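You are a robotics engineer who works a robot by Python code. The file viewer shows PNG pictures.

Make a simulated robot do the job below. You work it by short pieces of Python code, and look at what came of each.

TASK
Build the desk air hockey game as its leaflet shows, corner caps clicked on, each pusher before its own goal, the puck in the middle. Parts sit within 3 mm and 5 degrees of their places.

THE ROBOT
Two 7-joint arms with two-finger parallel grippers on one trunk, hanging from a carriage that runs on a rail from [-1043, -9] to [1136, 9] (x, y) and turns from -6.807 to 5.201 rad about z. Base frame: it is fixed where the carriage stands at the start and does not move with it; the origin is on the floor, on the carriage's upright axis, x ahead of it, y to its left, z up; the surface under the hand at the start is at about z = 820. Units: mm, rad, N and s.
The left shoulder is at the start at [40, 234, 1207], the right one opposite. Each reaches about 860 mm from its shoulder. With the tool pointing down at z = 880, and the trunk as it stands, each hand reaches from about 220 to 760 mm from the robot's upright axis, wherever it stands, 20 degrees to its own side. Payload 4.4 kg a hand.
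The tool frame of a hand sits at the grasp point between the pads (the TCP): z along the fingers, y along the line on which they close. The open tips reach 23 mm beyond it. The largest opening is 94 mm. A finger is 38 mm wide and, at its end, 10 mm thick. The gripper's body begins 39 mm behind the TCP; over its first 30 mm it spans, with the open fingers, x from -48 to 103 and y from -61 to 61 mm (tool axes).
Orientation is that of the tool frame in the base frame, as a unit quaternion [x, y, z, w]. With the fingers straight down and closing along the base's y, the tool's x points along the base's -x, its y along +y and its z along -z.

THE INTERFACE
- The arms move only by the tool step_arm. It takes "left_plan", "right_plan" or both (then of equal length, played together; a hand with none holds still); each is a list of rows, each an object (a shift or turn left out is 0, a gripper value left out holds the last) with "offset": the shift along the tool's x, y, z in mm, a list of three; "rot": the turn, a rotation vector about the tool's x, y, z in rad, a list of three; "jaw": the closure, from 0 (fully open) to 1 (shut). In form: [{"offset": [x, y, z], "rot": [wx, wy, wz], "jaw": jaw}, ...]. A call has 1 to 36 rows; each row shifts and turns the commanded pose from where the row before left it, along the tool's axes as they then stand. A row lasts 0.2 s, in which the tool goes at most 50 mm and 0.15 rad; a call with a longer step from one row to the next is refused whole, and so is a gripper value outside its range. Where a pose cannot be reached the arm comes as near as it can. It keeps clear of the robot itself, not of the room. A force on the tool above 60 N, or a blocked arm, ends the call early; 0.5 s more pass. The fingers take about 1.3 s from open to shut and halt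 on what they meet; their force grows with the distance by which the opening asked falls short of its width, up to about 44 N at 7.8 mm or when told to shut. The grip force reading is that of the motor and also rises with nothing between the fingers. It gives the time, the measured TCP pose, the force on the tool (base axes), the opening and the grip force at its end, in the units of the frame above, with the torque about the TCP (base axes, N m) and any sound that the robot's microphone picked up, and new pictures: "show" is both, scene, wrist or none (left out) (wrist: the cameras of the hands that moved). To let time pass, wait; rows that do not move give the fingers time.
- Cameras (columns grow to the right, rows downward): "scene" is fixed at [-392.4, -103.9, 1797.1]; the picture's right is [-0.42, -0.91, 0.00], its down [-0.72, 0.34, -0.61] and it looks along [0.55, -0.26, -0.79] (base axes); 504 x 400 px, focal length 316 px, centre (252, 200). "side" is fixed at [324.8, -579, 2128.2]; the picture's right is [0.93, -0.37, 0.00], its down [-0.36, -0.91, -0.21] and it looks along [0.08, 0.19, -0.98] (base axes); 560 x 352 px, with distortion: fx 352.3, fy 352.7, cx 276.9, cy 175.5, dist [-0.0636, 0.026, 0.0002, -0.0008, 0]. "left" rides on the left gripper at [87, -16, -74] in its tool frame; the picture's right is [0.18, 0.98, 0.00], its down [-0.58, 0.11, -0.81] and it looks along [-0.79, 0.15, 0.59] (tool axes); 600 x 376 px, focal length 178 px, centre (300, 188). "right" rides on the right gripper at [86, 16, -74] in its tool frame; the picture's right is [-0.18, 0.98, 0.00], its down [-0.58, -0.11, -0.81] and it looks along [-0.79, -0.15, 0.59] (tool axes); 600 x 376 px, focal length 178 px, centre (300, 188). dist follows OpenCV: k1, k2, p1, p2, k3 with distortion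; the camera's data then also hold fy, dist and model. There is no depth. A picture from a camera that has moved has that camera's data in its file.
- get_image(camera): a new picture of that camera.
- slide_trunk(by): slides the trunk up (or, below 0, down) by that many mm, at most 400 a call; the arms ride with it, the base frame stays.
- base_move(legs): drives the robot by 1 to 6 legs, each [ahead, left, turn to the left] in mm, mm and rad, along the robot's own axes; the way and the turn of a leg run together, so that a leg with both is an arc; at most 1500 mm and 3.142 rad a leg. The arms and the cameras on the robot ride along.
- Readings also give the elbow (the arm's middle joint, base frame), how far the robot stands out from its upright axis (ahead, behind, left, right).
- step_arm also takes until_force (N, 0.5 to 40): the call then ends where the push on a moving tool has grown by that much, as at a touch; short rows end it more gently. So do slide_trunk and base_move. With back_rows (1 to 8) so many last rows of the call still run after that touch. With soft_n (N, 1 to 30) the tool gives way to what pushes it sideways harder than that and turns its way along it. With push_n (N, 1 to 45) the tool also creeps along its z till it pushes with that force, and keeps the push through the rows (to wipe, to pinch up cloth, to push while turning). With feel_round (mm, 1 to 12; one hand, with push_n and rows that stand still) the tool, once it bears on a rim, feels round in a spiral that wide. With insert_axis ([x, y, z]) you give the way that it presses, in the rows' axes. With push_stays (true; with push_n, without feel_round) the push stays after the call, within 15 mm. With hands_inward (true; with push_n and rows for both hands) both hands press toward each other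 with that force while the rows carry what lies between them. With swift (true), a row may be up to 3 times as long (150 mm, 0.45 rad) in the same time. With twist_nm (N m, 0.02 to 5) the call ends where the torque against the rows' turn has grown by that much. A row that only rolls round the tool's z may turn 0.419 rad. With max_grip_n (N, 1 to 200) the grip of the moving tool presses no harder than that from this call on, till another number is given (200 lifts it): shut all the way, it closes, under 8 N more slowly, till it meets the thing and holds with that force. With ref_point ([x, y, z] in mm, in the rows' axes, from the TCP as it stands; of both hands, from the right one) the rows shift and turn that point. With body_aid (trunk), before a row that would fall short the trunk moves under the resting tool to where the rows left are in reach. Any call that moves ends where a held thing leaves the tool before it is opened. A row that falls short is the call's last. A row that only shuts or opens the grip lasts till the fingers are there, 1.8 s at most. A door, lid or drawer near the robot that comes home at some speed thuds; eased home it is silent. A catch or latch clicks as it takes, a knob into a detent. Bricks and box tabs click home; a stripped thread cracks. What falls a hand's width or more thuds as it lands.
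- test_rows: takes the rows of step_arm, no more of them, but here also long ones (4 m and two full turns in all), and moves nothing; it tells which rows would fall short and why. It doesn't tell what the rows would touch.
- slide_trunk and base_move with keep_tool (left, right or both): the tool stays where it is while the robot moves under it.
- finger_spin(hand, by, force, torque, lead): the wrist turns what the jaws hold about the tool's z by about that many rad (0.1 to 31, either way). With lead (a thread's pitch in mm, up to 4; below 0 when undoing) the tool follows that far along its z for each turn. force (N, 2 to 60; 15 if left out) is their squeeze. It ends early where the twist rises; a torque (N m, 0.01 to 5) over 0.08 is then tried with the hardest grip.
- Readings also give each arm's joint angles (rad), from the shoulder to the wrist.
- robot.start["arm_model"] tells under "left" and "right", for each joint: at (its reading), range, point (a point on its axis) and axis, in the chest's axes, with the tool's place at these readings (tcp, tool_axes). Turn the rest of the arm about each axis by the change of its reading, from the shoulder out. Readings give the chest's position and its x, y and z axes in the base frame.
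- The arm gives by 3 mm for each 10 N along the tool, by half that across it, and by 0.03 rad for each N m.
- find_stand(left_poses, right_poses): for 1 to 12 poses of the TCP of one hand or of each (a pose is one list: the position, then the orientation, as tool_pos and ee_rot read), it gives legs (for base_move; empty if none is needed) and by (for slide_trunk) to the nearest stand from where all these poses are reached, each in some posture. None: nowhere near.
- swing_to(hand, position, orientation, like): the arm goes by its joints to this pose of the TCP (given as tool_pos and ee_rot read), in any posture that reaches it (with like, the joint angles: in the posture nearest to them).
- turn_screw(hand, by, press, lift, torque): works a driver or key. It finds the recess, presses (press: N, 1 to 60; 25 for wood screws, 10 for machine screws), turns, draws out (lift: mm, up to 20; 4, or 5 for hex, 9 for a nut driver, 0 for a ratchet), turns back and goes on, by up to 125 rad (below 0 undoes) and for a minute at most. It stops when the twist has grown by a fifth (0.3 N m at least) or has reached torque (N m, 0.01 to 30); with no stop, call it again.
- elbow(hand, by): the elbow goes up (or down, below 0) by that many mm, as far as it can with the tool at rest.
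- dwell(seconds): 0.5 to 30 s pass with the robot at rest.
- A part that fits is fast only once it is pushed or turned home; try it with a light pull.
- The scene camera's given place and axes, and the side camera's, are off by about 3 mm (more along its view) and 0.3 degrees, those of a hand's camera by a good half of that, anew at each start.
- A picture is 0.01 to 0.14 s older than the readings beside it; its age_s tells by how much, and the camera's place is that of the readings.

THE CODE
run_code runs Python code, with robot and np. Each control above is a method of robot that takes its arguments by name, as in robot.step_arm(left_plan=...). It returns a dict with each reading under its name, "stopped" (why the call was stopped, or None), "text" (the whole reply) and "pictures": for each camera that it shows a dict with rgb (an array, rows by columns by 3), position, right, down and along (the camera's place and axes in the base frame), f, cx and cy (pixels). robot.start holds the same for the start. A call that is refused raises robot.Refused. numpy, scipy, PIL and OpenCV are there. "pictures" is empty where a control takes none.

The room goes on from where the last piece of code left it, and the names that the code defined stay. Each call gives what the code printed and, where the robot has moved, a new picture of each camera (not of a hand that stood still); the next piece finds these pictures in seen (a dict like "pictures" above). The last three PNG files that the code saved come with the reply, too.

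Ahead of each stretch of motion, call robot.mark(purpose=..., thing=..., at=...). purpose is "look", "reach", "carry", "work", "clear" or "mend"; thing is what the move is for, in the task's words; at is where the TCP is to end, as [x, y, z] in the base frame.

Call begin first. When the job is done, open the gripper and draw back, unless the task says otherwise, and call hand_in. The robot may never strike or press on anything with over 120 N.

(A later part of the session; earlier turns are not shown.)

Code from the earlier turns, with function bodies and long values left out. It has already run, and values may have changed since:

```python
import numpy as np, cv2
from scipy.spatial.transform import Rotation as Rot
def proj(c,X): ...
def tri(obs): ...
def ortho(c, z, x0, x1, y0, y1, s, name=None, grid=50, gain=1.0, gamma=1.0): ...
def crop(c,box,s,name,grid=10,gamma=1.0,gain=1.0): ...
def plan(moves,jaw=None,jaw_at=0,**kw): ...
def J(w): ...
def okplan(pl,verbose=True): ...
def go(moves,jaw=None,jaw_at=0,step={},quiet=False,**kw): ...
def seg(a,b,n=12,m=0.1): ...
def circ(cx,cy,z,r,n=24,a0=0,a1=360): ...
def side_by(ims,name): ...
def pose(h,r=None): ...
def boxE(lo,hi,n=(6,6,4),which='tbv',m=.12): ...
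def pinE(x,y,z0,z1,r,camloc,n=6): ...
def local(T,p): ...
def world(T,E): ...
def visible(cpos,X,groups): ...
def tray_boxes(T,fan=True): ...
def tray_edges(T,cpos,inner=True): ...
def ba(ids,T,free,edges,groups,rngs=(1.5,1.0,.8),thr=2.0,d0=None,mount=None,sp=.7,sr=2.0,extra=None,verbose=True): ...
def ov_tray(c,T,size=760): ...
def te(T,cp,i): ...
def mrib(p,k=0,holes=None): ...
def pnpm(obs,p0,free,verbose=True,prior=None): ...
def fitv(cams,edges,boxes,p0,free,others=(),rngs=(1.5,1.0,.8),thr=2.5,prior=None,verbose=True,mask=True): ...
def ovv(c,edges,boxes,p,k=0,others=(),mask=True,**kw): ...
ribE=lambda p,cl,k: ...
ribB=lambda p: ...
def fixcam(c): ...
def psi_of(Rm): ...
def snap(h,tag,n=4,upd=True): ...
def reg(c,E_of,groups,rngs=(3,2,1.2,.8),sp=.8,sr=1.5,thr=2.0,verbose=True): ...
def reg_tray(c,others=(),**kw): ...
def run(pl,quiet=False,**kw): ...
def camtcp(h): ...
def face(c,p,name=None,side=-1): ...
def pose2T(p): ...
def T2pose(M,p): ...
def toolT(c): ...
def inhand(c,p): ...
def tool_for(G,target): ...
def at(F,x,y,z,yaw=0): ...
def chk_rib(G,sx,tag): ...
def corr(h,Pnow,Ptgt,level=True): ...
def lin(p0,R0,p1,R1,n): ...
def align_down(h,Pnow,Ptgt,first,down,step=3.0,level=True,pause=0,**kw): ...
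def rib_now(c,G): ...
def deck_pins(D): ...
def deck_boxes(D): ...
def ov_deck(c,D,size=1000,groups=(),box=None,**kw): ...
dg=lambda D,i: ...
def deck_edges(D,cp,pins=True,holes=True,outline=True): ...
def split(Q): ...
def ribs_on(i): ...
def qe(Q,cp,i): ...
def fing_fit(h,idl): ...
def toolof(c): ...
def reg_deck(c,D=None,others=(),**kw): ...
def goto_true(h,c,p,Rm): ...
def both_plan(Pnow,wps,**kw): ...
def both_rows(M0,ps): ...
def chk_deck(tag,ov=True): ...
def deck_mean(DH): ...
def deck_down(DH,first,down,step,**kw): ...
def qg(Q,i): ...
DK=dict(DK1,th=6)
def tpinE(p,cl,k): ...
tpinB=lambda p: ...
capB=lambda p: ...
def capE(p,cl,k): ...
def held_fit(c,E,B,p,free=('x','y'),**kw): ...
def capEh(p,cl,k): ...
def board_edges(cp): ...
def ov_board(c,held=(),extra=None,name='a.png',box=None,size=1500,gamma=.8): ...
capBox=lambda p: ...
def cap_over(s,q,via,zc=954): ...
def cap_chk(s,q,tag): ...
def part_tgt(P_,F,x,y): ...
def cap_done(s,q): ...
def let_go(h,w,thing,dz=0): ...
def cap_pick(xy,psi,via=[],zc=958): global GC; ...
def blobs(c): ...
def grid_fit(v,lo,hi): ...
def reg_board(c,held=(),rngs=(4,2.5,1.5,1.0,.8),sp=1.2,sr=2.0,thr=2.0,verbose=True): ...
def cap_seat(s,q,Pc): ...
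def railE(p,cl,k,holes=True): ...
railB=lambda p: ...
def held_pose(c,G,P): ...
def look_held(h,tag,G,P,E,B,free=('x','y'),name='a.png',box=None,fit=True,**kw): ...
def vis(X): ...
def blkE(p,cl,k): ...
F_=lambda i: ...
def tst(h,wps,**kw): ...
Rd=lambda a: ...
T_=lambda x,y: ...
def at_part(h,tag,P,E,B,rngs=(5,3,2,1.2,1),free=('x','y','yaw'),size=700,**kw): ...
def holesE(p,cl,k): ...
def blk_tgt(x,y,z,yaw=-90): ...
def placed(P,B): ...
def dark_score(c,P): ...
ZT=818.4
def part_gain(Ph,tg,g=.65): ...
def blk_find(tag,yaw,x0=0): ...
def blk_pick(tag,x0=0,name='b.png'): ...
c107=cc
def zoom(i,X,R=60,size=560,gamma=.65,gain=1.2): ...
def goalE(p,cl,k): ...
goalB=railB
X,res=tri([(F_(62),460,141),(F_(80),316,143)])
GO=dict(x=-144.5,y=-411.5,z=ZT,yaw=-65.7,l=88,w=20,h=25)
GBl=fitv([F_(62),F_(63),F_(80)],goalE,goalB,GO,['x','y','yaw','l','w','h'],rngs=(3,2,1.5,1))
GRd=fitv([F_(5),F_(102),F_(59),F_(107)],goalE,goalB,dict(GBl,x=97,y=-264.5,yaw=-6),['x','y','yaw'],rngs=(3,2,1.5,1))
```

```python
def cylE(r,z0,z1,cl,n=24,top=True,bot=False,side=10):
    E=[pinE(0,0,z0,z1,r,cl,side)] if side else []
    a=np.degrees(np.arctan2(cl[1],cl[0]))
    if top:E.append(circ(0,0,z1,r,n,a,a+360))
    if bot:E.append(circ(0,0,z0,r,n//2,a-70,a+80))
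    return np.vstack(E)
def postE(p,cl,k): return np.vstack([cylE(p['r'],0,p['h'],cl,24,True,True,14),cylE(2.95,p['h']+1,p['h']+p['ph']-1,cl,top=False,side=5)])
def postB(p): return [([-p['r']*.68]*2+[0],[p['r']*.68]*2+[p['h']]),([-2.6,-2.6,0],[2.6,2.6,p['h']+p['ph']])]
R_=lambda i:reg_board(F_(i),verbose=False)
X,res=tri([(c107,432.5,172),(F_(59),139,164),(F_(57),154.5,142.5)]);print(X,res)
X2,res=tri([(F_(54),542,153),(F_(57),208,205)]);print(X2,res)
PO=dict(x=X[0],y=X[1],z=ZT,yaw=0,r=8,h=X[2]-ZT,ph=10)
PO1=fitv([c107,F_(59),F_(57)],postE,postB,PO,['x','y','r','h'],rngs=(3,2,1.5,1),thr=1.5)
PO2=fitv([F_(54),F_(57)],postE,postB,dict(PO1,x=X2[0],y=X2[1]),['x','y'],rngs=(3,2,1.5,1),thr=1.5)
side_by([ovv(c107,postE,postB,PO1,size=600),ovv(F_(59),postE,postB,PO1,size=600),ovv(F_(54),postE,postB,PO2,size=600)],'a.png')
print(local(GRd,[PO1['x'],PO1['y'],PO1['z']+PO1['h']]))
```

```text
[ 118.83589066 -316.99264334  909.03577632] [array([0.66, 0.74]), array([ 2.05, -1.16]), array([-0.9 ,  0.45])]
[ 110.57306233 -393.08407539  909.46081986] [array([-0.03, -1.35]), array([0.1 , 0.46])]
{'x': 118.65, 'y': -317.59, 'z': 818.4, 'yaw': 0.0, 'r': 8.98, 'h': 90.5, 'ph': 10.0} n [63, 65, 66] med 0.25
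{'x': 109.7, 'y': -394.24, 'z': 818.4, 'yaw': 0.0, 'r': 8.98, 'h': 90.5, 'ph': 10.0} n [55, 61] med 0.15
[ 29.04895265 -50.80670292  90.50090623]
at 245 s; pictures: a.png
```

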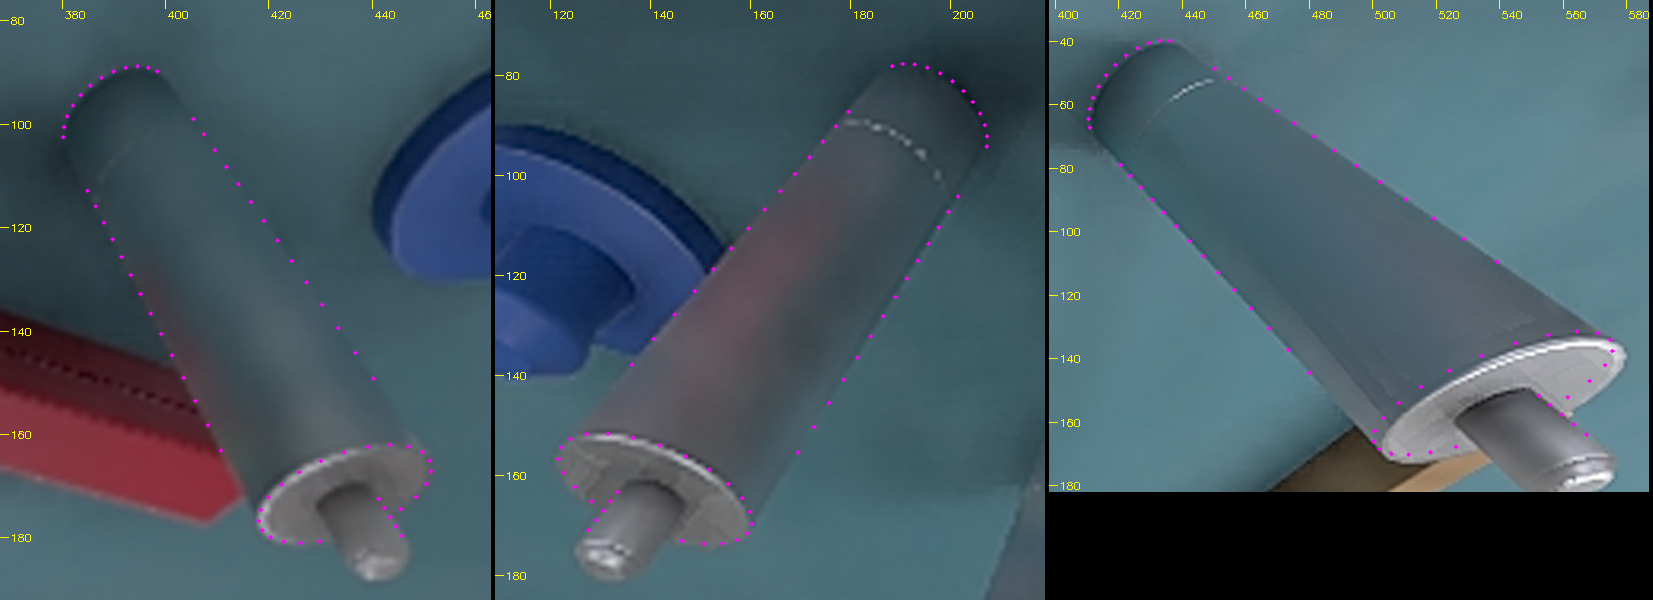

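```python
let_go('left',36,'fourth short block')
pl0,Rl0=pose('left');pr0,Rr0=pose('right')
PKc=np.array([567,-496,0.]);gp=np.array([GBl['x'],GBl['y'],851.])
robot.mark(purpose='reach',thing='blue goal and puck',at=gp.round(1).tolist())
pl=plan({'left':[(pl0+[0,0,48],None),((400,-400,962),None),(PKc+[-8,8,925],None),(PKc+[0,0,875],Rd(90))],'right':[(gp+[0,0,50],Rd(-65.5)),(gp,None)]},jaw={'left':J(48)},jaw_at=5,blend=22)
assert okplan(pl);r=run(pl)
c,Pn,G=at_part('right','at blue goal',GBl,goalE,goalB,rngs=(3,2,1.2,1))
cP=snap('left','over puck')
side_by([ortho(cP,z,530,610,-540,-460,6,grid=10) for z in(ZT,ZT+6)],'b.png')
```

```text
t 249.6 stopped: None
  left [566.9, -495.9, 875.1] psi 90.00 z [ 0.     0.006 -1.   ] F [0.3, -0.5, -0.4] T [0.0, 0.0, -0.03] w 48.1 g 0.0
     q [1.042, 0.48, -1.799, 1.328, 1.175, -1.028, -2.152] elbow [780.2, -322.8, 1218.9]
  right [-143.7, -410.5, 851.0] psi -65.50 z [ 0.003 -0.007 -1.   ] F [-0.5, 0.6, -0.2] T [0.04, -0.01, 0.0] w 43.6 g 0.1
     q [0.902, 1.087, -1.815, 1.218, 1.539, -0.674, -0.213] elbow [-156.0, -202.7, 1266.4]
  off aim left [-0.1  0.1  0.1] [ 0.32  0.   -0.  ]
  off aim right [0.2 0.6 0. ] [-0.38 -0.17 -0.01]
snap 108 at blue goal tcp [-143.3 -410.1  850.4] psi -65.61 z [ 0.0028 -0.0061] | filter [-143.7 -410.8  850.9]
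{'x': -145.35, 'y': -409.77, 'z': 818.4, 'yaw': -66.51, 'l': 89.53, 'w': 19.42, 'h': 26.61} n [66] med 0.44
  in hand [ 1.33 -1.74 31.98] rx 179.99 ry -0.38 yaw -179.10
snap 109 over puck tcp [ 566.  -496.   876.3] psi 90.05 z [0.0011 0.0036] | filter [ 566.7 -496.   875.5]
at 250 s; pictures: scene, right, left, side, a.png, b.png
```

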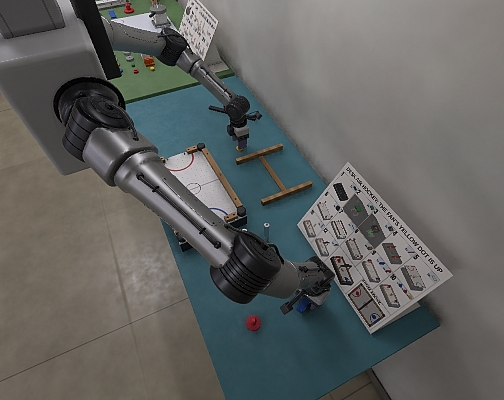

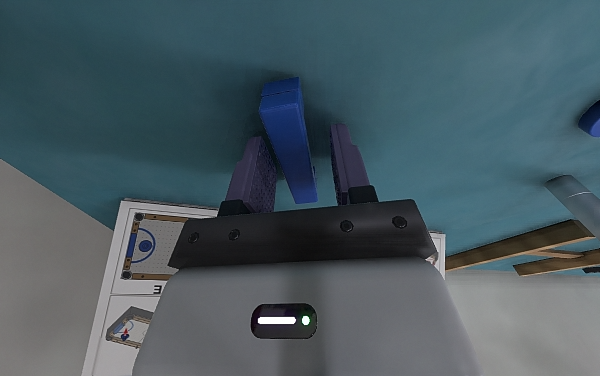

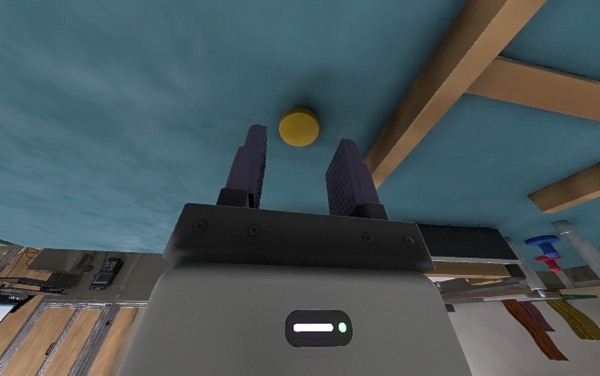

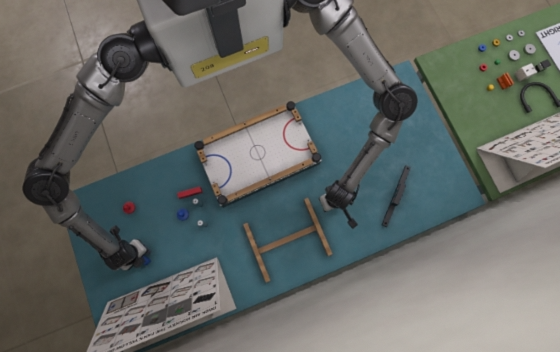

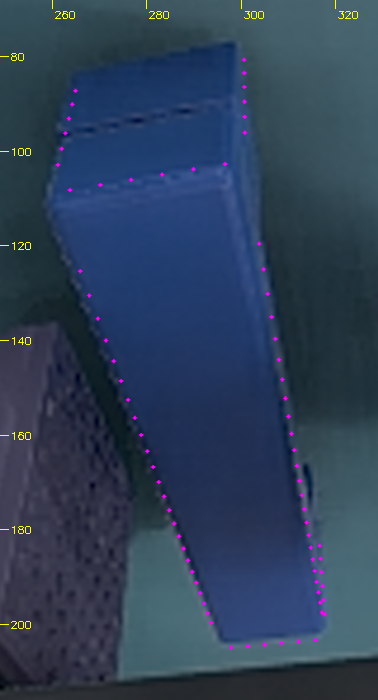

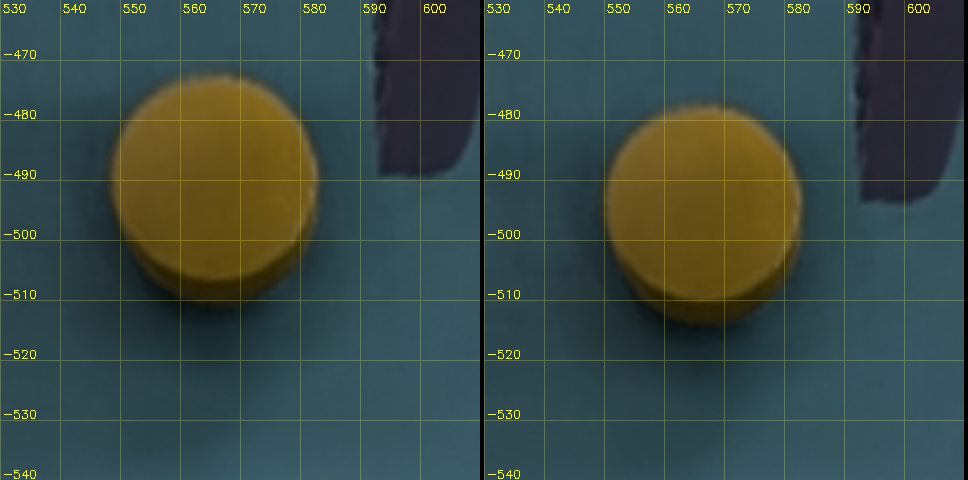

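```python
r=run({'right_plan':[{'jaw':1.0}]})
c=snap('right','blue goal held');cGh=c
def goalE2(p,cl,k):
    l,w,h=p['l']/2,p['w']/2,p['h'];s=np.sign(cl[0]);b=.3
    E=[seg([s*l,-w,0],[s*l,w,0],10,.15),seg([-s*(l-b),-w,h-b],[-s*(l-b),w,h-b],8,.25),seg([s*l,-w,p['hs']],[s*l,w,p['hs']],1,.5)[:0]]
    E+=[seg([s*(l-.1),q*(w-.1),0],[s*(l-.1),q*(w-.1),h],8,.1) for q in(1,-1)]
    E+=[seg([s*l,q*(w-b),h-b],[s*22,q*(w-b),h-b],10,.1) for q in(1,-1) if q*cl[1]<w]
    return np.vstack(E)
tp,tR=toolof(c);G=np.eye(4);G[:3,:3]=Rot.from_euler('xyz',[180,-.38,180],degrees=True).as_matrix();G[:3,3]=[1.3,0,tp[2]-ZT]
GO.update(l=90,w=20,h=26,hs=13);P=held_pose(c,G,GO)
P1=fitv([c],goalE2,lambda p:[],P,['x','y'],rngs=(2,1.5,1),mask=False,thr=1.5)
P2=fitv([c],goalE2,lambda p:[],P1,['x','y','z','yaw'],rngs=(1.5,1),mask=False,thr=1.5)
P3=fitv([c],goalE2,lambda p:[],P1,['x','y','l','w','yaw'],rngs=(1.5,1),mask=False,thr=1.5)
for P in(P1,P2,P3):print(inhand(c,P)[:3,3].round(2),T2pose(inhand(c,P),{})['yaw'])
ovv(c,goalE2,lambda p:[],P2,name='a.png',size=1100,mask=False,gamma=.6)
```

```text
t 250.8 stopped: None
  right [-143.7, -410.5, 851.1] psi -65.76 z [ 0.004 -0.005 -1.   ] F [-0.6, 0.0, -0.1] T [0.02, -0.02, -0.01] w 19.2 g 44.0
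     q [0.902, 1.087, -1.815, 1.218, 1.538, -0.675, -0.209] elbow [-156.0, -202.7, 1266.4]
  >> left_mean force [-0.04, 0.24, -0.05]
  >> right_mean force [0.06, 0.13, 0.21]
  off aim right [-0.   0.3  0.2] [-0.23 -0.2  -0.25]
snap 110 blue goal held tcp [-142.4 -410.3  851.3] psi -65.91 z [ 0.0039 -0.0087] | filter [-143.5 -410.7  851. ]
{'x': -142.24, 'y': -409.99, 'z': 818.39, 'yaw': -65.91, 'l': 90.0, 'w': 20.0, 'h': 26.0, 'hs': 13.0, 'rx': 0.0, 'ry': -0.17} n [41] med 0.17
{'x': -141.85, 'y': -409.6, 'z': 818.81, 'yaw': -65.25, 'l': 90.0, 'w': 20.0, 'h': 26.0, 'hs': 13.0, 'rx': 0.0, 'ry': -0.17} n [41] med 0.11
{'x': -142.08, 'y': -410.23, 'z': 818.39, 'yaw': -65.73, 'l': 90.61, 'w': 19.83, 'h': 26.0, 'hs': 13.0, 'rx': 0.0, 'ry': -0.17} n [42] med 0.08
[ 0.52  0.21 32.95] 180.0
[ 0.72  0.73 32.53] 179.34112066833225
[ 0.24  0.27 32.95] 179.82597590124573
at 251 s; pictures: scene, right, side, a.png
```

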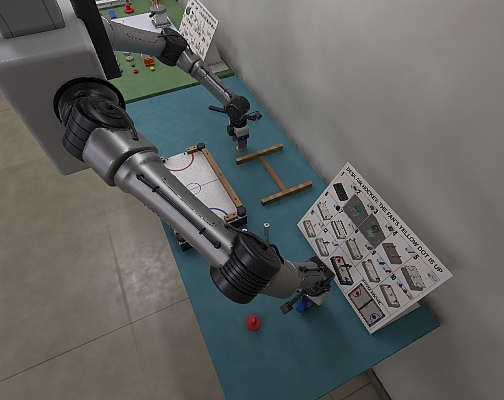

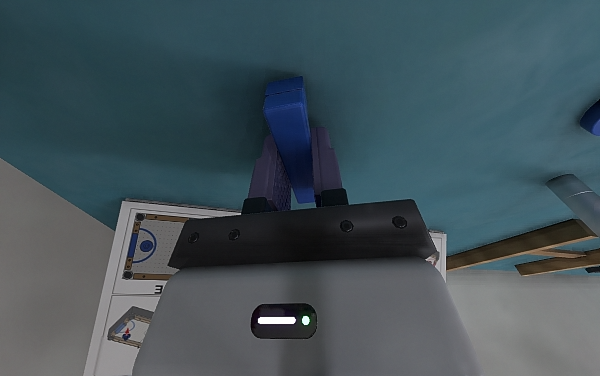

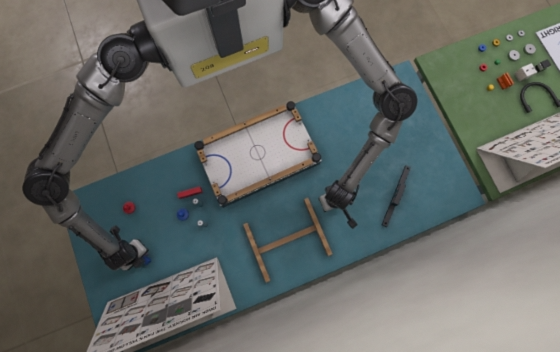

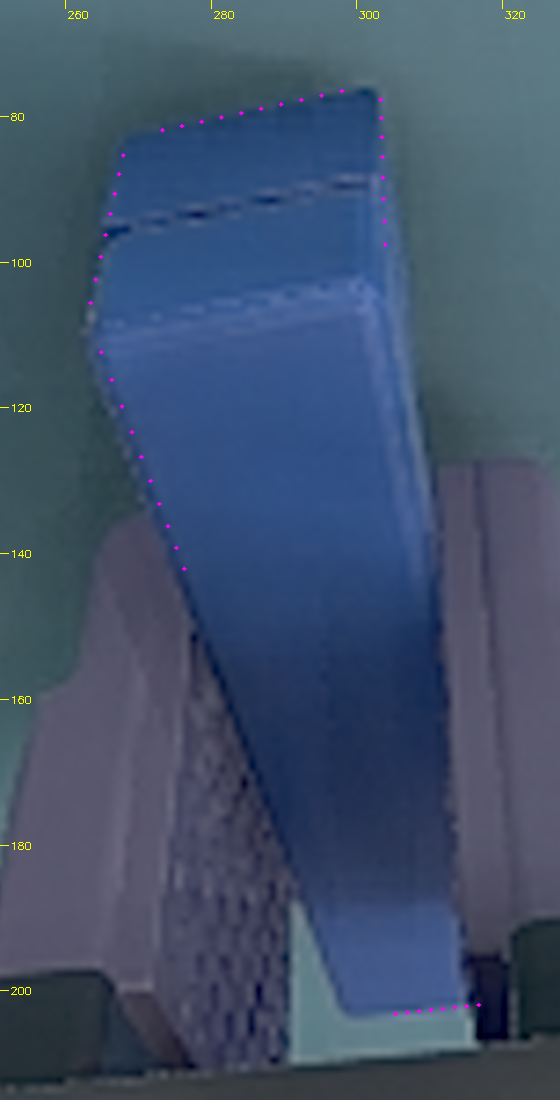

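```python
GG=inhand(c,P1);Pn=P1
def goal_tgt(s,z): return dict(GO,**at(DK,189*s,0,z,90*s),rx=0,ry=0)
p1,R1=tool_for(GG,goal_tgt(-1,25));p0,R0=pose('right');print(p1,psi_of(R1))
robot.mark(purpose='carry',thing='blue goal',at=(p1-[0,0,25]).round(1).tolist())
r=go({'right':[(p0+[3,5,70],None),((-10,-300,972),Rd(-78)),((160,-240,972),R1),(p1+[0,0,18],R1),(p1,R1)]},blend=25)
cc,Ph=look_held('right','blue goal over pins',GG,Pn,goalE,goalB,box=(150,0,450,230),fit=False)
```

```text
[ 197.17492651 -235.4637991   939.3444115 ] -87.65068826537978
t 253.9 stopped: None
  right [198.9, -240.0, 940.2] psi -87.73 z [ 0.002 -0.013 -1.   ] F [-0.8, -0.1, -0.4] T [-0.01, 0.01, 0.02] w 19.2 g 44.0
     q [0.827, 0.887, -1.854, 2.274, 0.607, -1.3, 1.588] elbow [-107.9, -236.4, 1213.8]
  off aim right [ 1.7 -4.5  0.9] [-0.35 -0.08 -0.08]
snap 111 blue goal over pins tcp [ 198.9 -238.3  941.2] psi -87.87 z [ 0.0021 -0.0128] | filter [ 198.  -237.2  940. ]
  reg [-0.   0.5 -0.8 -1.2  0.3 -2.7] sd [0.1 0.1 0.1 0.9 0.7 0.3] edges 85 dots 102 med 0.10 tcp [ 198.6 -237.9  940.5] psi -88.02 z [ 0.0018 -0.014 ]
part in deck frame [-187.61   -2.77   26.12] yaw -90.37 rx 0.08 ry -0.43 in hand [ 0.52  0.21 32.95]
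at 254 s; pictures: scene, right, side, a.png
```

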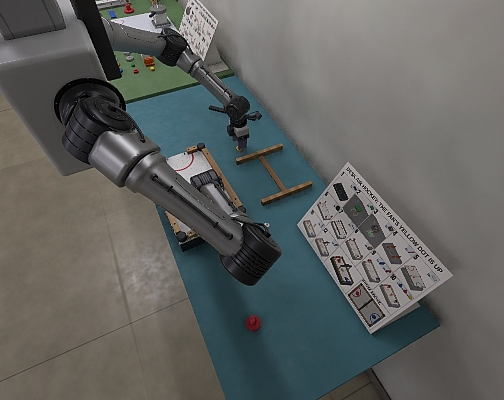

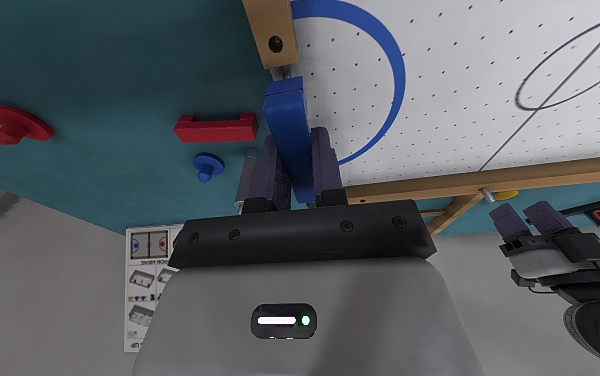

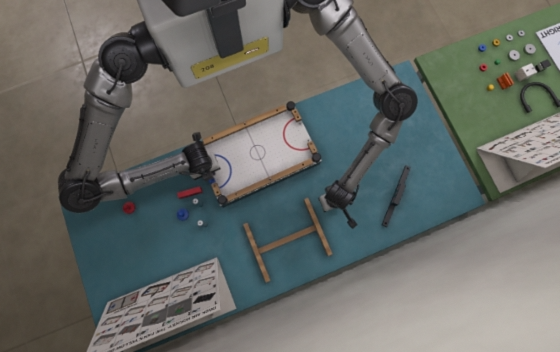

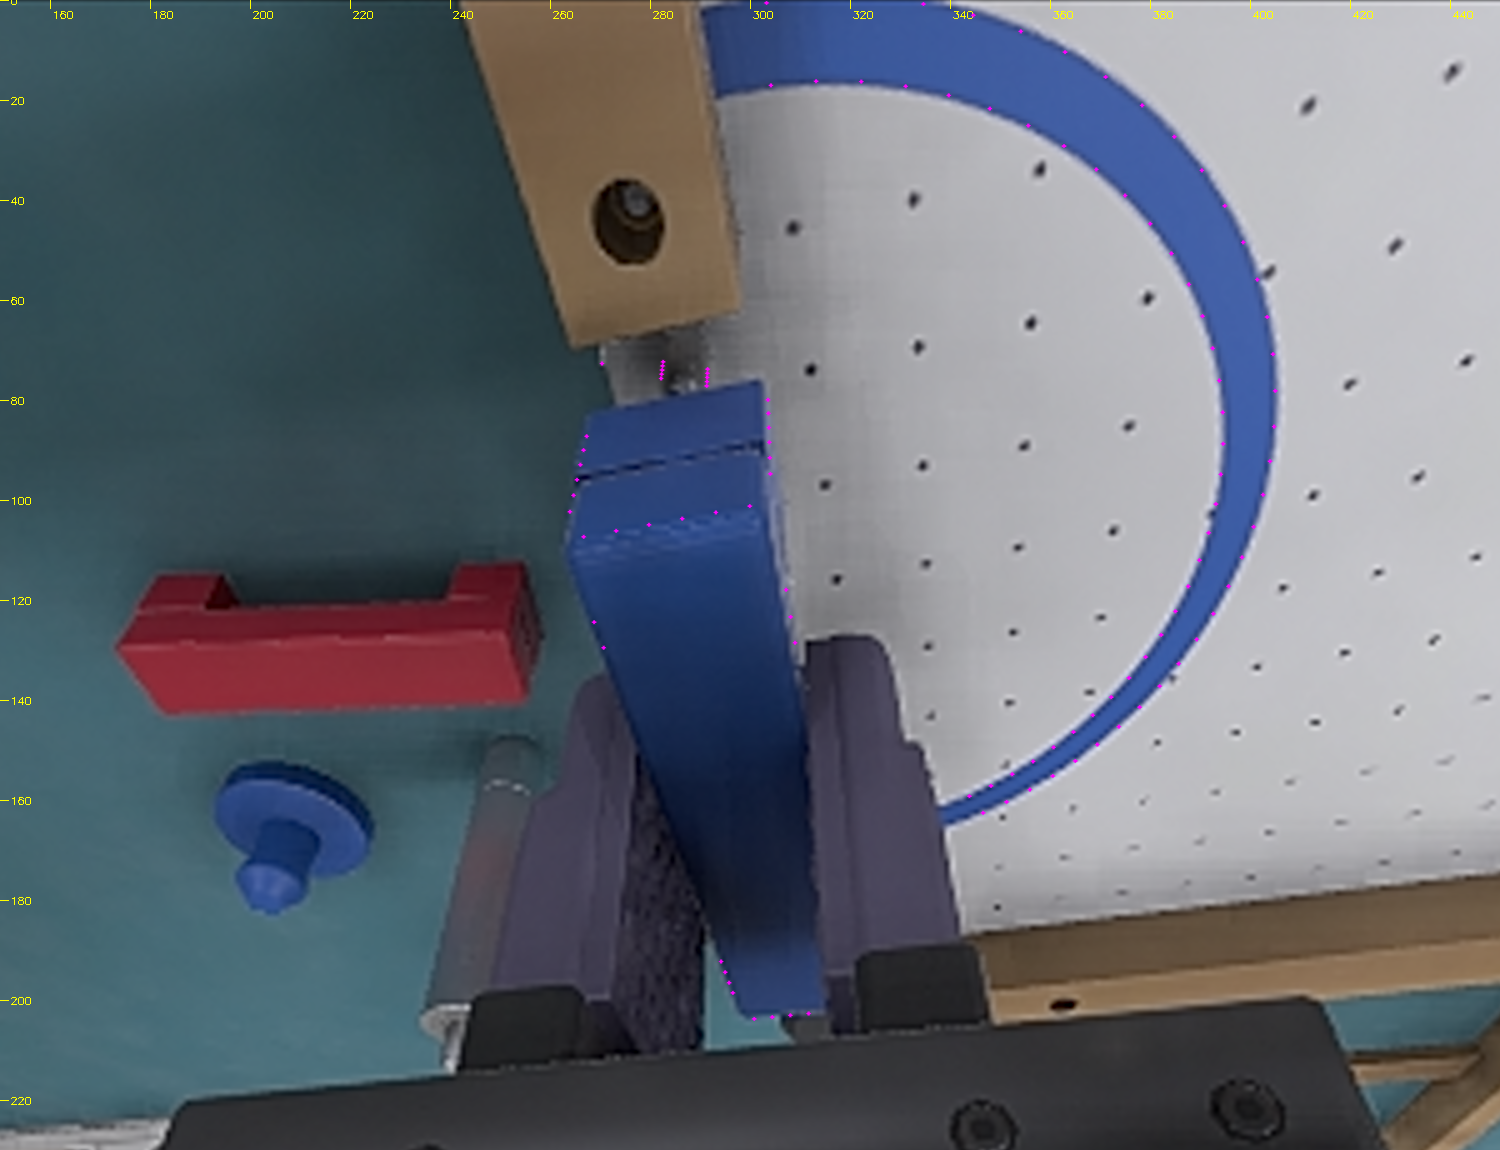

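```python
r=align_down('right',Ph,part_gain(Ph,goal_tgt(-1,0),.78),3,27,step=4,level=False,until_force=3.5)
cc,Ph=look_held('right','blue goal down',GG,Pn,goalE,goalB,box=(150,0,450,230),fit=False)
```

```text
shift [-1.17  2.11 -3.  ] turn [ 0.  0. -0.]
t 255.7 stopped: stopped in row 7 (right hand): the force on the tool changed by as much as was asked; the commanded pose now lies on the row's line, as far along as the tool got
  right [199.2, -235.8, 923.1] psi -87.73 z [ 0.002 -0.013 -1.   ] F [-0.1, -0.8, -0.5] T [-0.05, 0.01, 0.02] w 19.2 g 43.8
     q [0.794, 0.874, -1.857, 2.231, 0.578, -1.274, 1.583] elbow [-104.2, -230.1, 1205.3]
snap 112 blue goal down tcp [ 197.7 -236.8  923.4] psi -87.80 z [ 0.0021 -0.015 ] | filter [ 198.2 -236.4  923.3]
  reg [ 0.5  0.9 -0.4 -0.2  0.9 -1.9] sd [0.1 0.1 0.1 0.9 0.7 0.3] edges 71 dots 98 med 0.12 tcp [ 198.  -235.9  923. ] psi -87.91 z [ 0.0011 -0.0153]
part in deck frame [-188.15   -0.79    8.66] yaw -90.26 rx 0.03 ry -0.50 in hand [ 0.52  0.21 32.95]
at 256 s; pictures: scene, right, side, a.png
```

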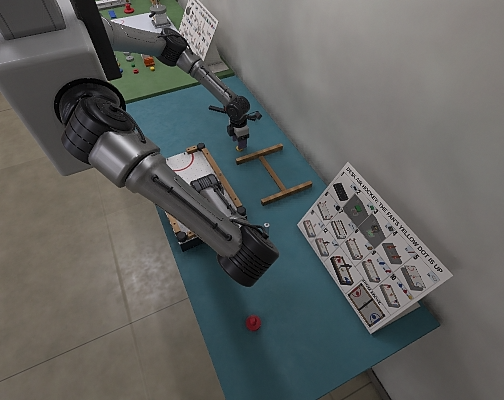

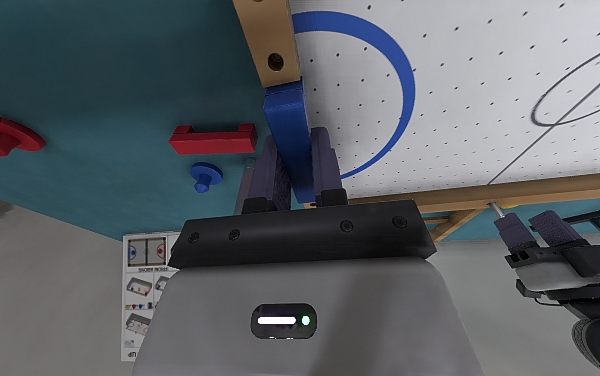

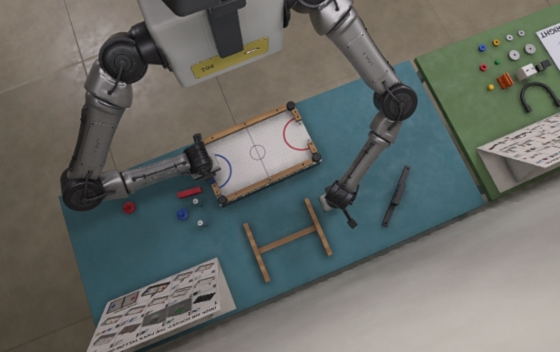

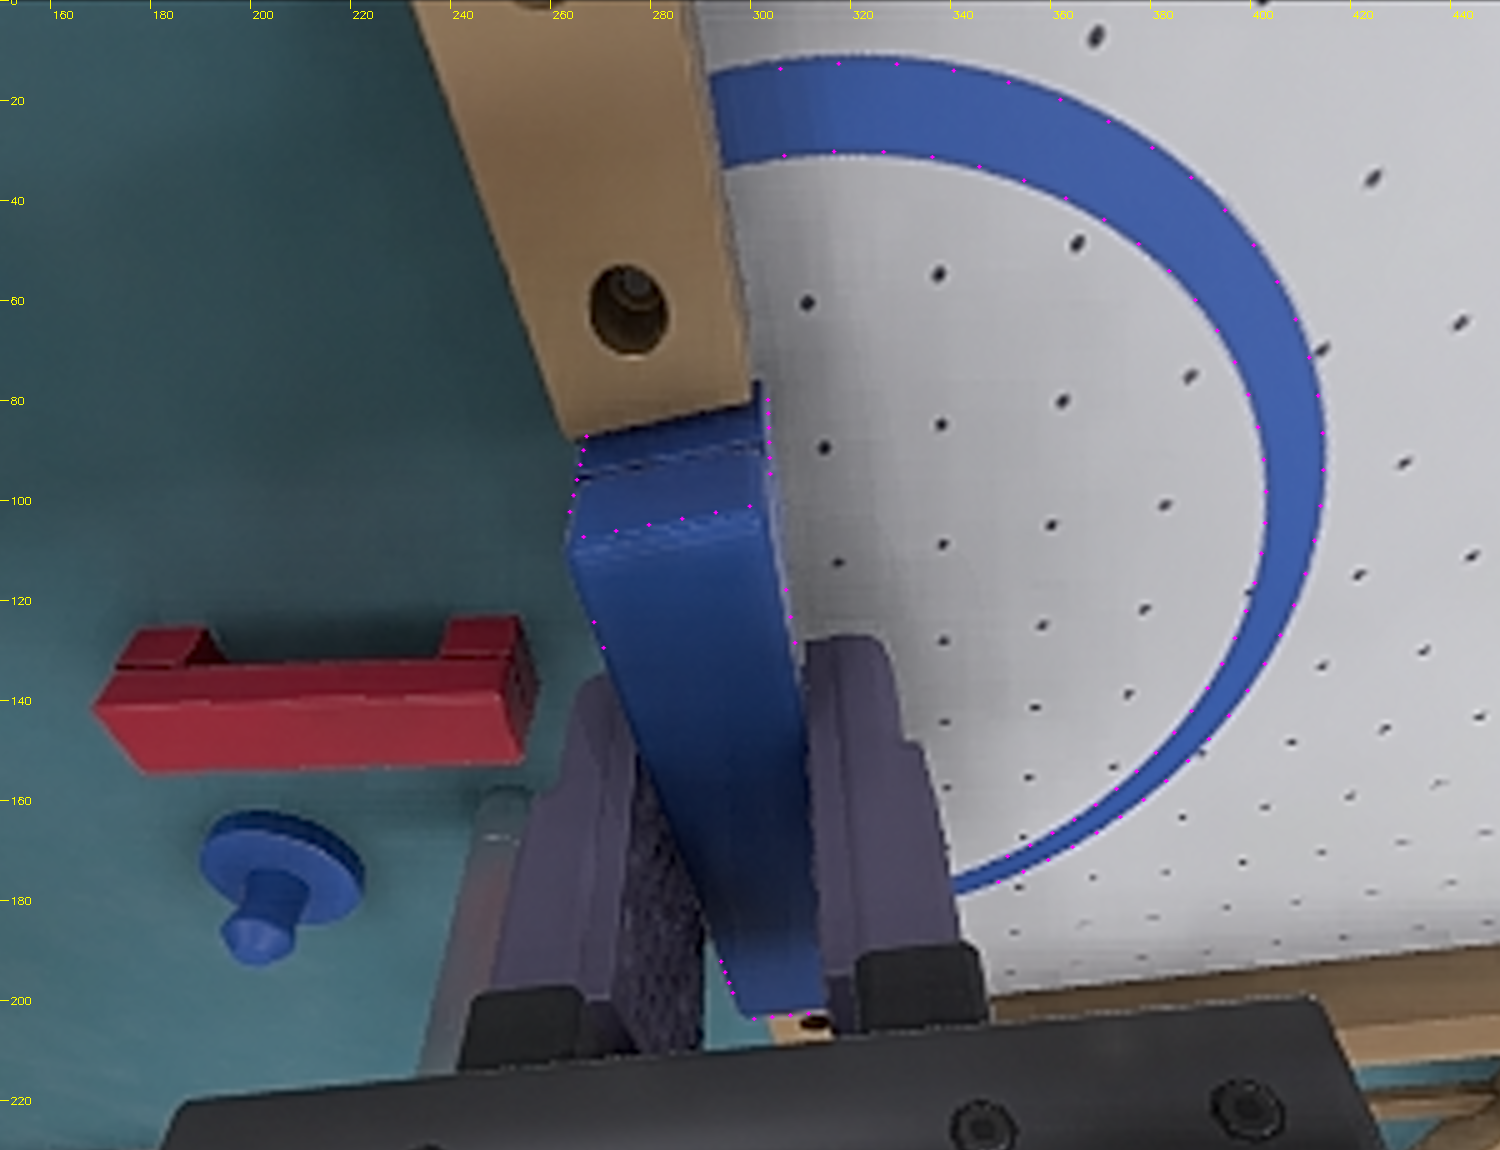

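```python
r=align_down('right',Ph,part_gain(Ph,goal_tgt(-1,0),1.0),0,12,step=3,level=False,until_force=6)
cc,Ph=look_held('right','blue goal down',GG,Pn,goalE,goalB,box=(150,0,450,230),fit=False)
```

```text
shift [-0.88  0.76  0.  ] turn [0. 0. 0.]
t 257.5 stopped: stopped in row 5 (right hand): the force on the tool changed by as much as was asked; the commanded pose now lies on the row's line, as far along as the tool got
  right [198.1, -236.0, 914.8] psi -87.65 z [ 0.006 -0.017 -1.   ] F [1.0, -3.1, -0.4] T [-0.04, -0.01, 0.03] w 19.2 g 43.9
     q [0.778, 0.874, -1.857, 2.208, 0.56, -1.25, 1.576] elbow [-106.2, -229.5, 1199.1]
snap 113 blue goal down tcp [ 197.5 -235.5  915.1] psi -87.65 z [ 0.0063 -0.0174] | filter [ 197.7 -235.7  915. ]
  reg [-0.4 -0.3 -1.  -1.5 -0.2 -2.6] sd [0.1 0.1 0.1 0.8 0.7 0.3] edges 67 dots 94 med 0.12 tcp [ 196.8 -235.9  914.2] psi -87.80 z [ 0.0064 -0.0189]
part in deck frame [-1.892e+02 -8.000e-01 -1.100e-01] yaw -90.14 rx 0.32 ry -0.72 in hand [ 0.52  0.21 32.95]
at 257 s; pictures: scene, right, side, a.png
```

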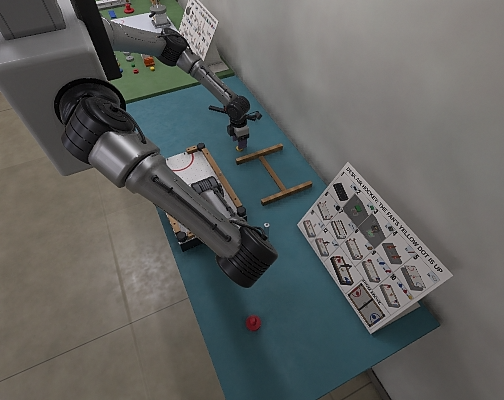

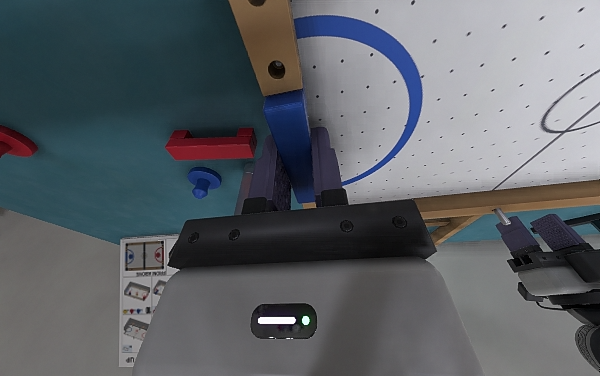

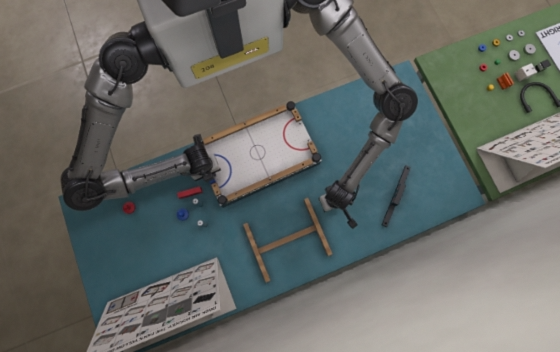

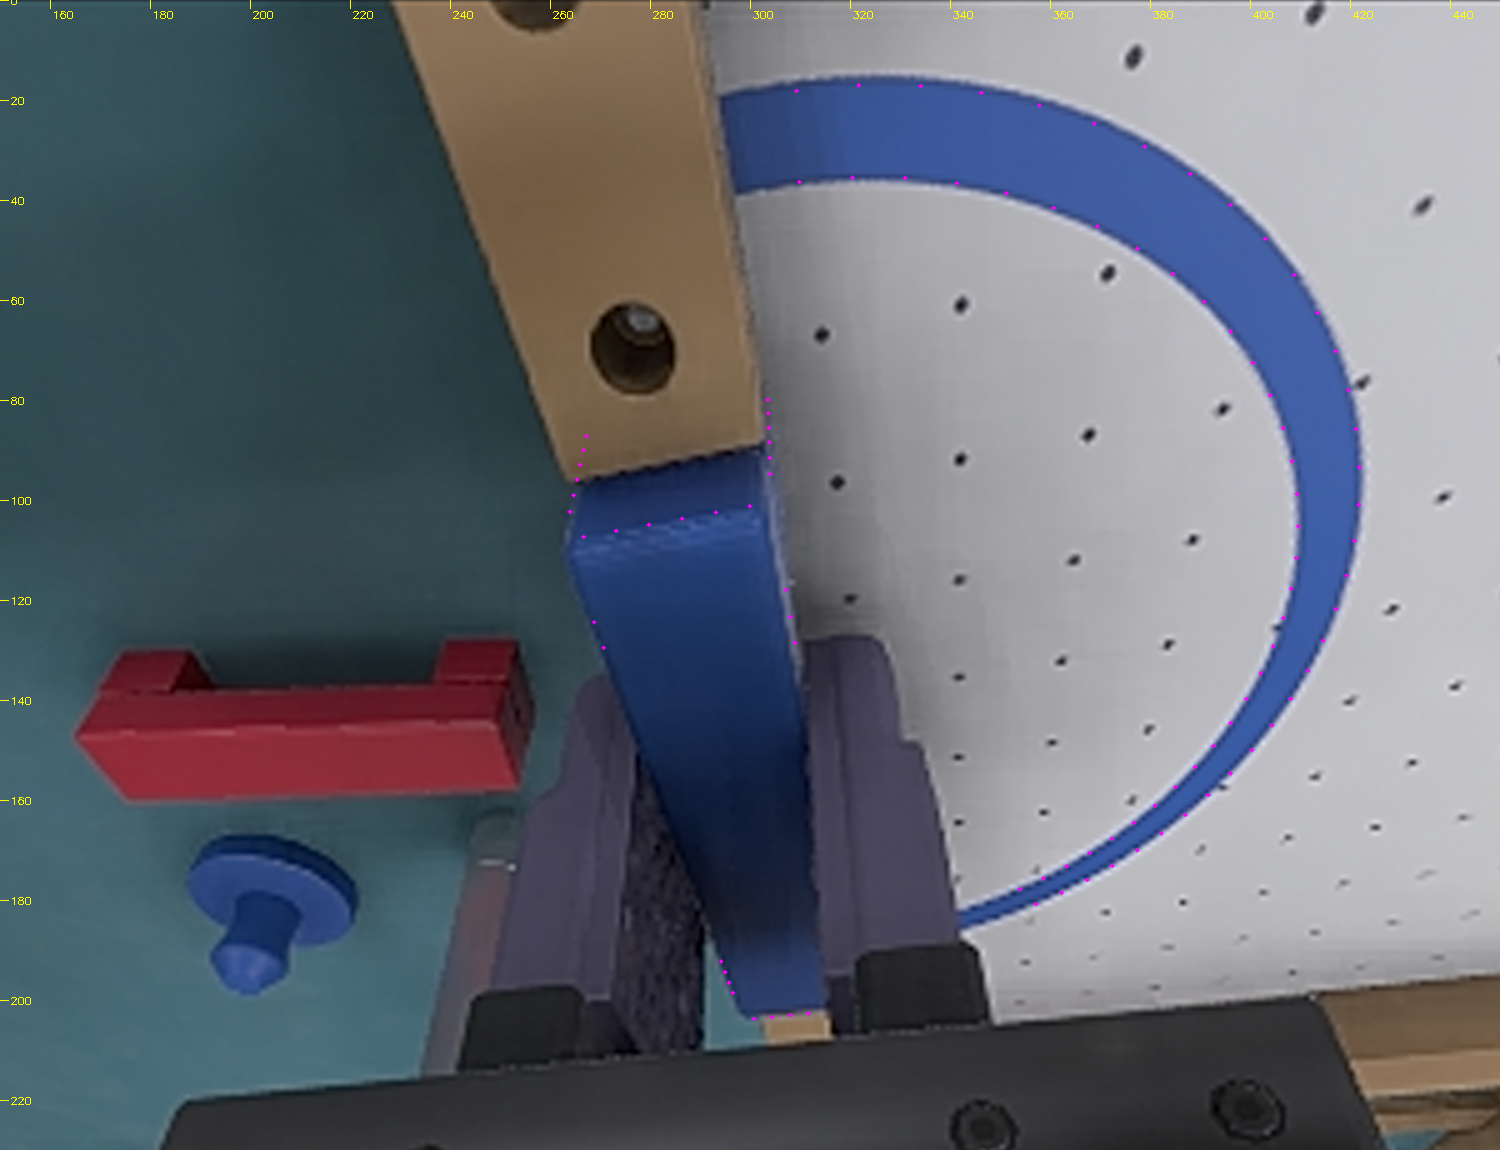

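```python
placed(goal_tgt(-1,0),goalB);c113=cc
GRd=fitv([c113,R_(111)],goalE,goalB,dict(GRd,l=89.5,w=19.6,h=26),['x','y','yaw'],rngs=(3,2,1.5,1))
print(local(GRd,[PO1['x'],PO1['y'],909]))
side_by([ovv(c113,goalE,goalB,GRd,size=700),crop(F_(111),(470,180,600,330),5,None,gamma=.6)],'a.png')
side_by([zoom(i,(45,-327,835),35) for i in(113,107,59)],'b.png')
side_by([zoom(i,(-134,-229,835),35) for i in(71,70,75)],'c.png')
```

```text
{'x': 96.18, 'y': -264.87, 'z': 818.4, 'yaw': -5.84, 'l': 89.5, 'w': 19.6, 'h': 26.0} n [75, 78] med 0.45
[ 27.71531653 -50.16507657  90.6       ]
at 257 s; pictures: a.png, b.png, c.png
```

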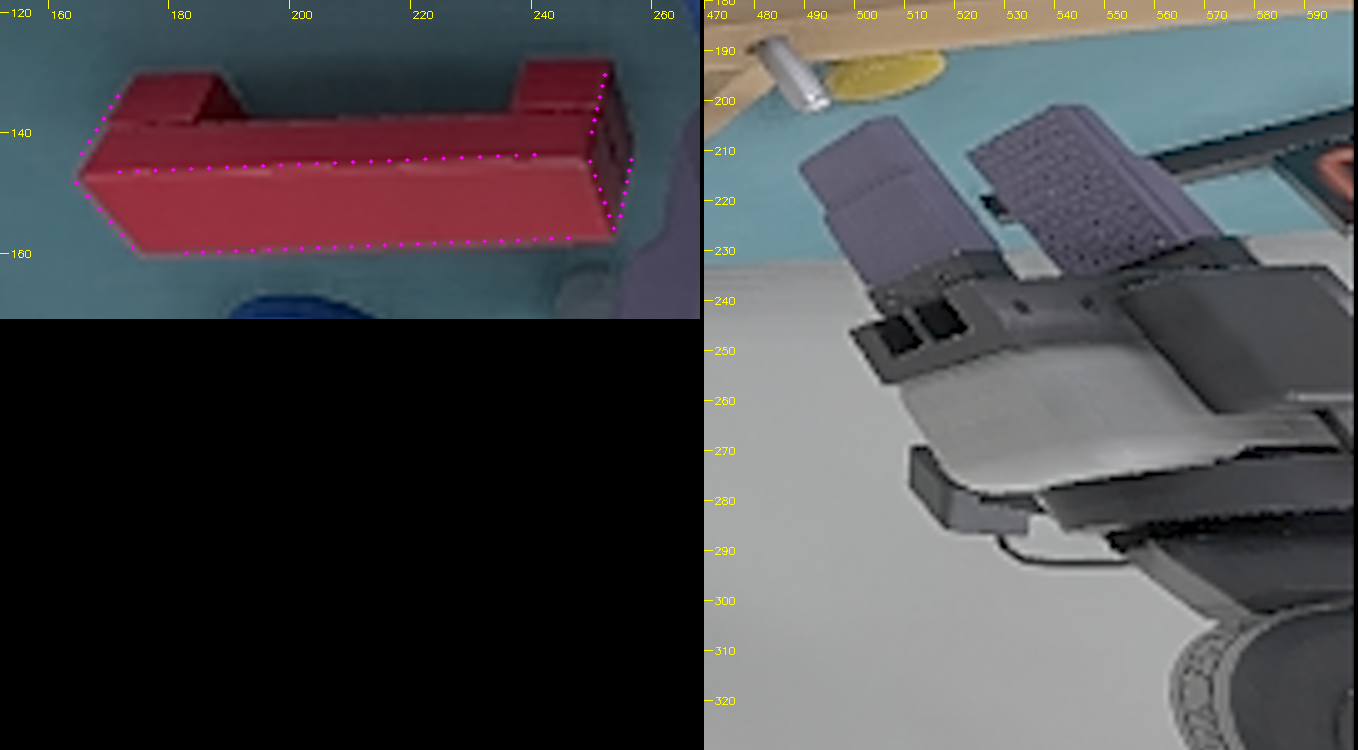

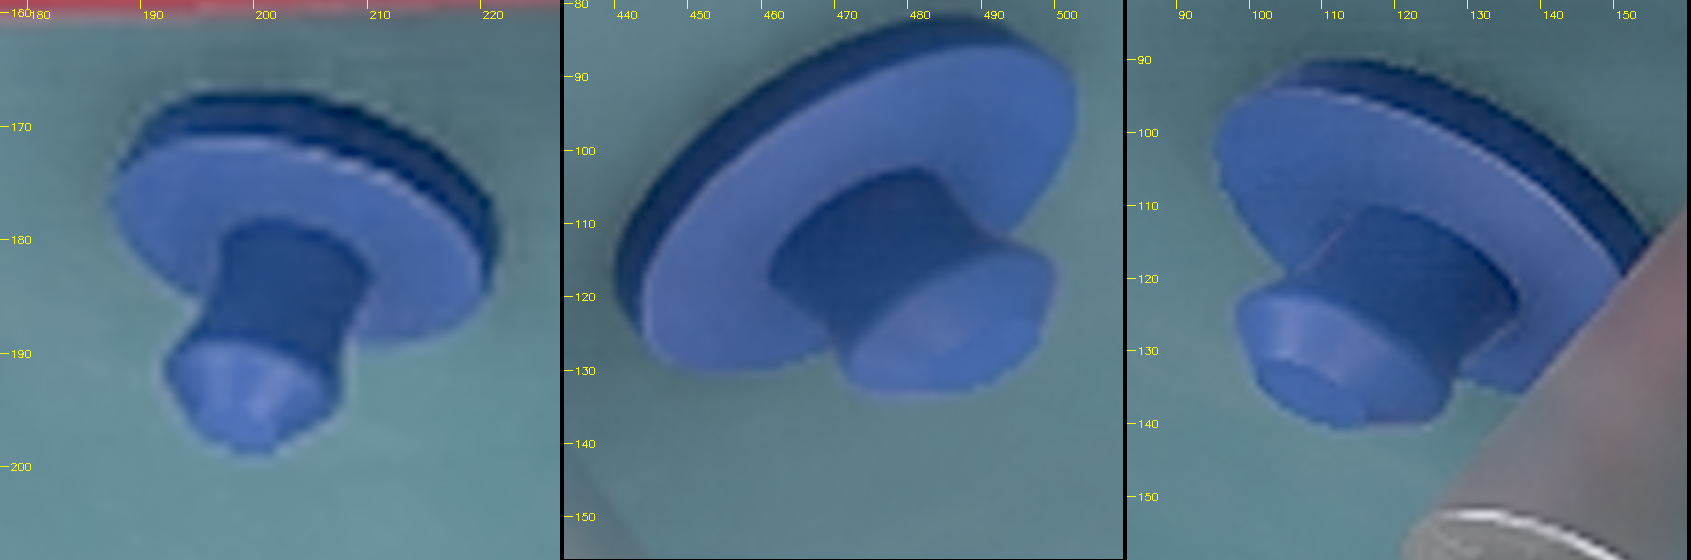

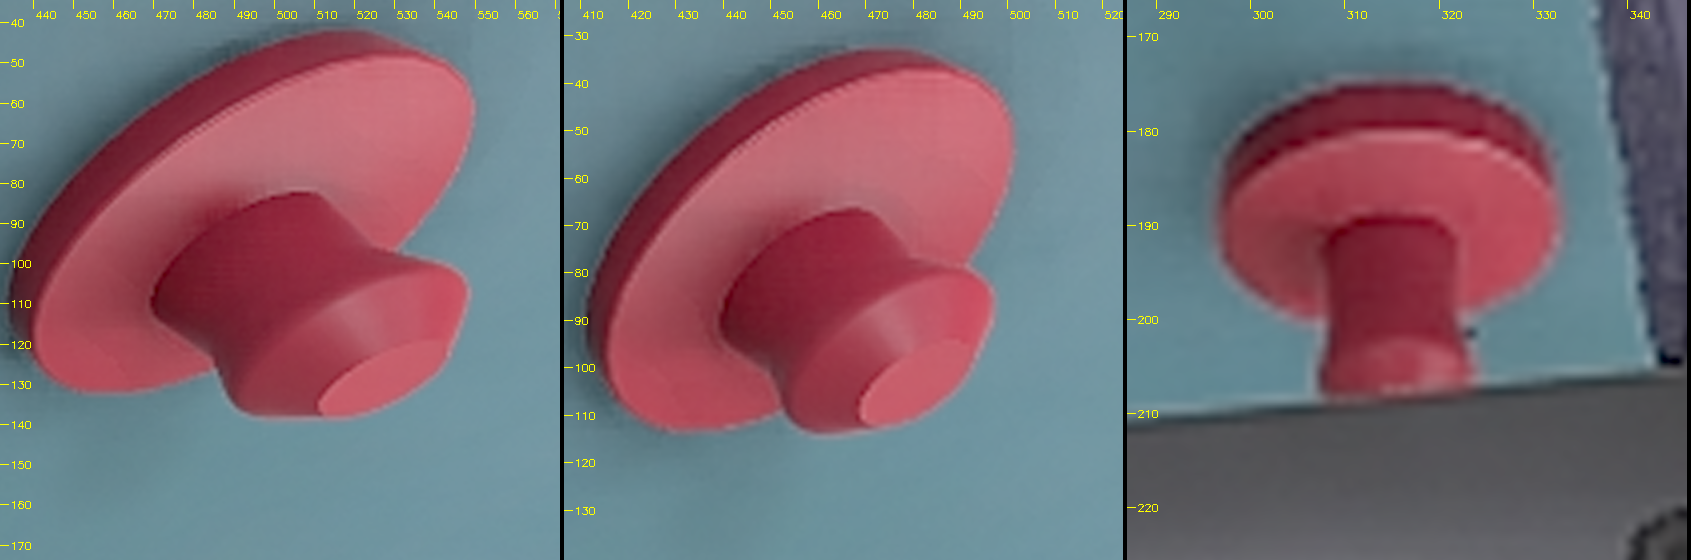

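```python
def Rlean(psi,a): return Rd(psi)@Rot.from_euler('y',-a,degrees=True).as_matrix()
Rg=Rlean(GRd['yaw'],12);print(Rg[:,2]);gp=world(GRd,np.array([[-23,0,32.3,1,0,0.]]))[0,:3];print(gp)
M=np.eye(4);M[:3,:3]=Rg;M[:3,3]=gp;Gt=np.linalg.inv(M)@pose2T(GRd)
p1,R1=tool_for(Gt,goal_tgt(1,25));print(p1,psi_of(R1),R1[:,2])
p0,R0=pose('right')
W1=[(p0+[0,0,50],None),(gp+[15,12,112],Rlean(-20,10)),(gp+[0,0,75],Rg),(gp,None)]
tst('right',W1)
tst('right',W1+[(gp+[0,0,110],None),((330,-240,975),Rlean(45,12)),(p1+[0,0,25],R1),(p1-[0,0,25],R1)])
```

```text
[ 0.20683387 -0.02114284 -0.9781476 ]
[  73.29774978 -262.53194408  850.7       ]
[ 575.99922817 -242.63831452  938.69353845] 92.34931173462024 [-0.00852266  0.20773694 -0.9781476 ]
15 every row is in reach
30 every row is in reach
at 257 s; pictures: scene, side
```

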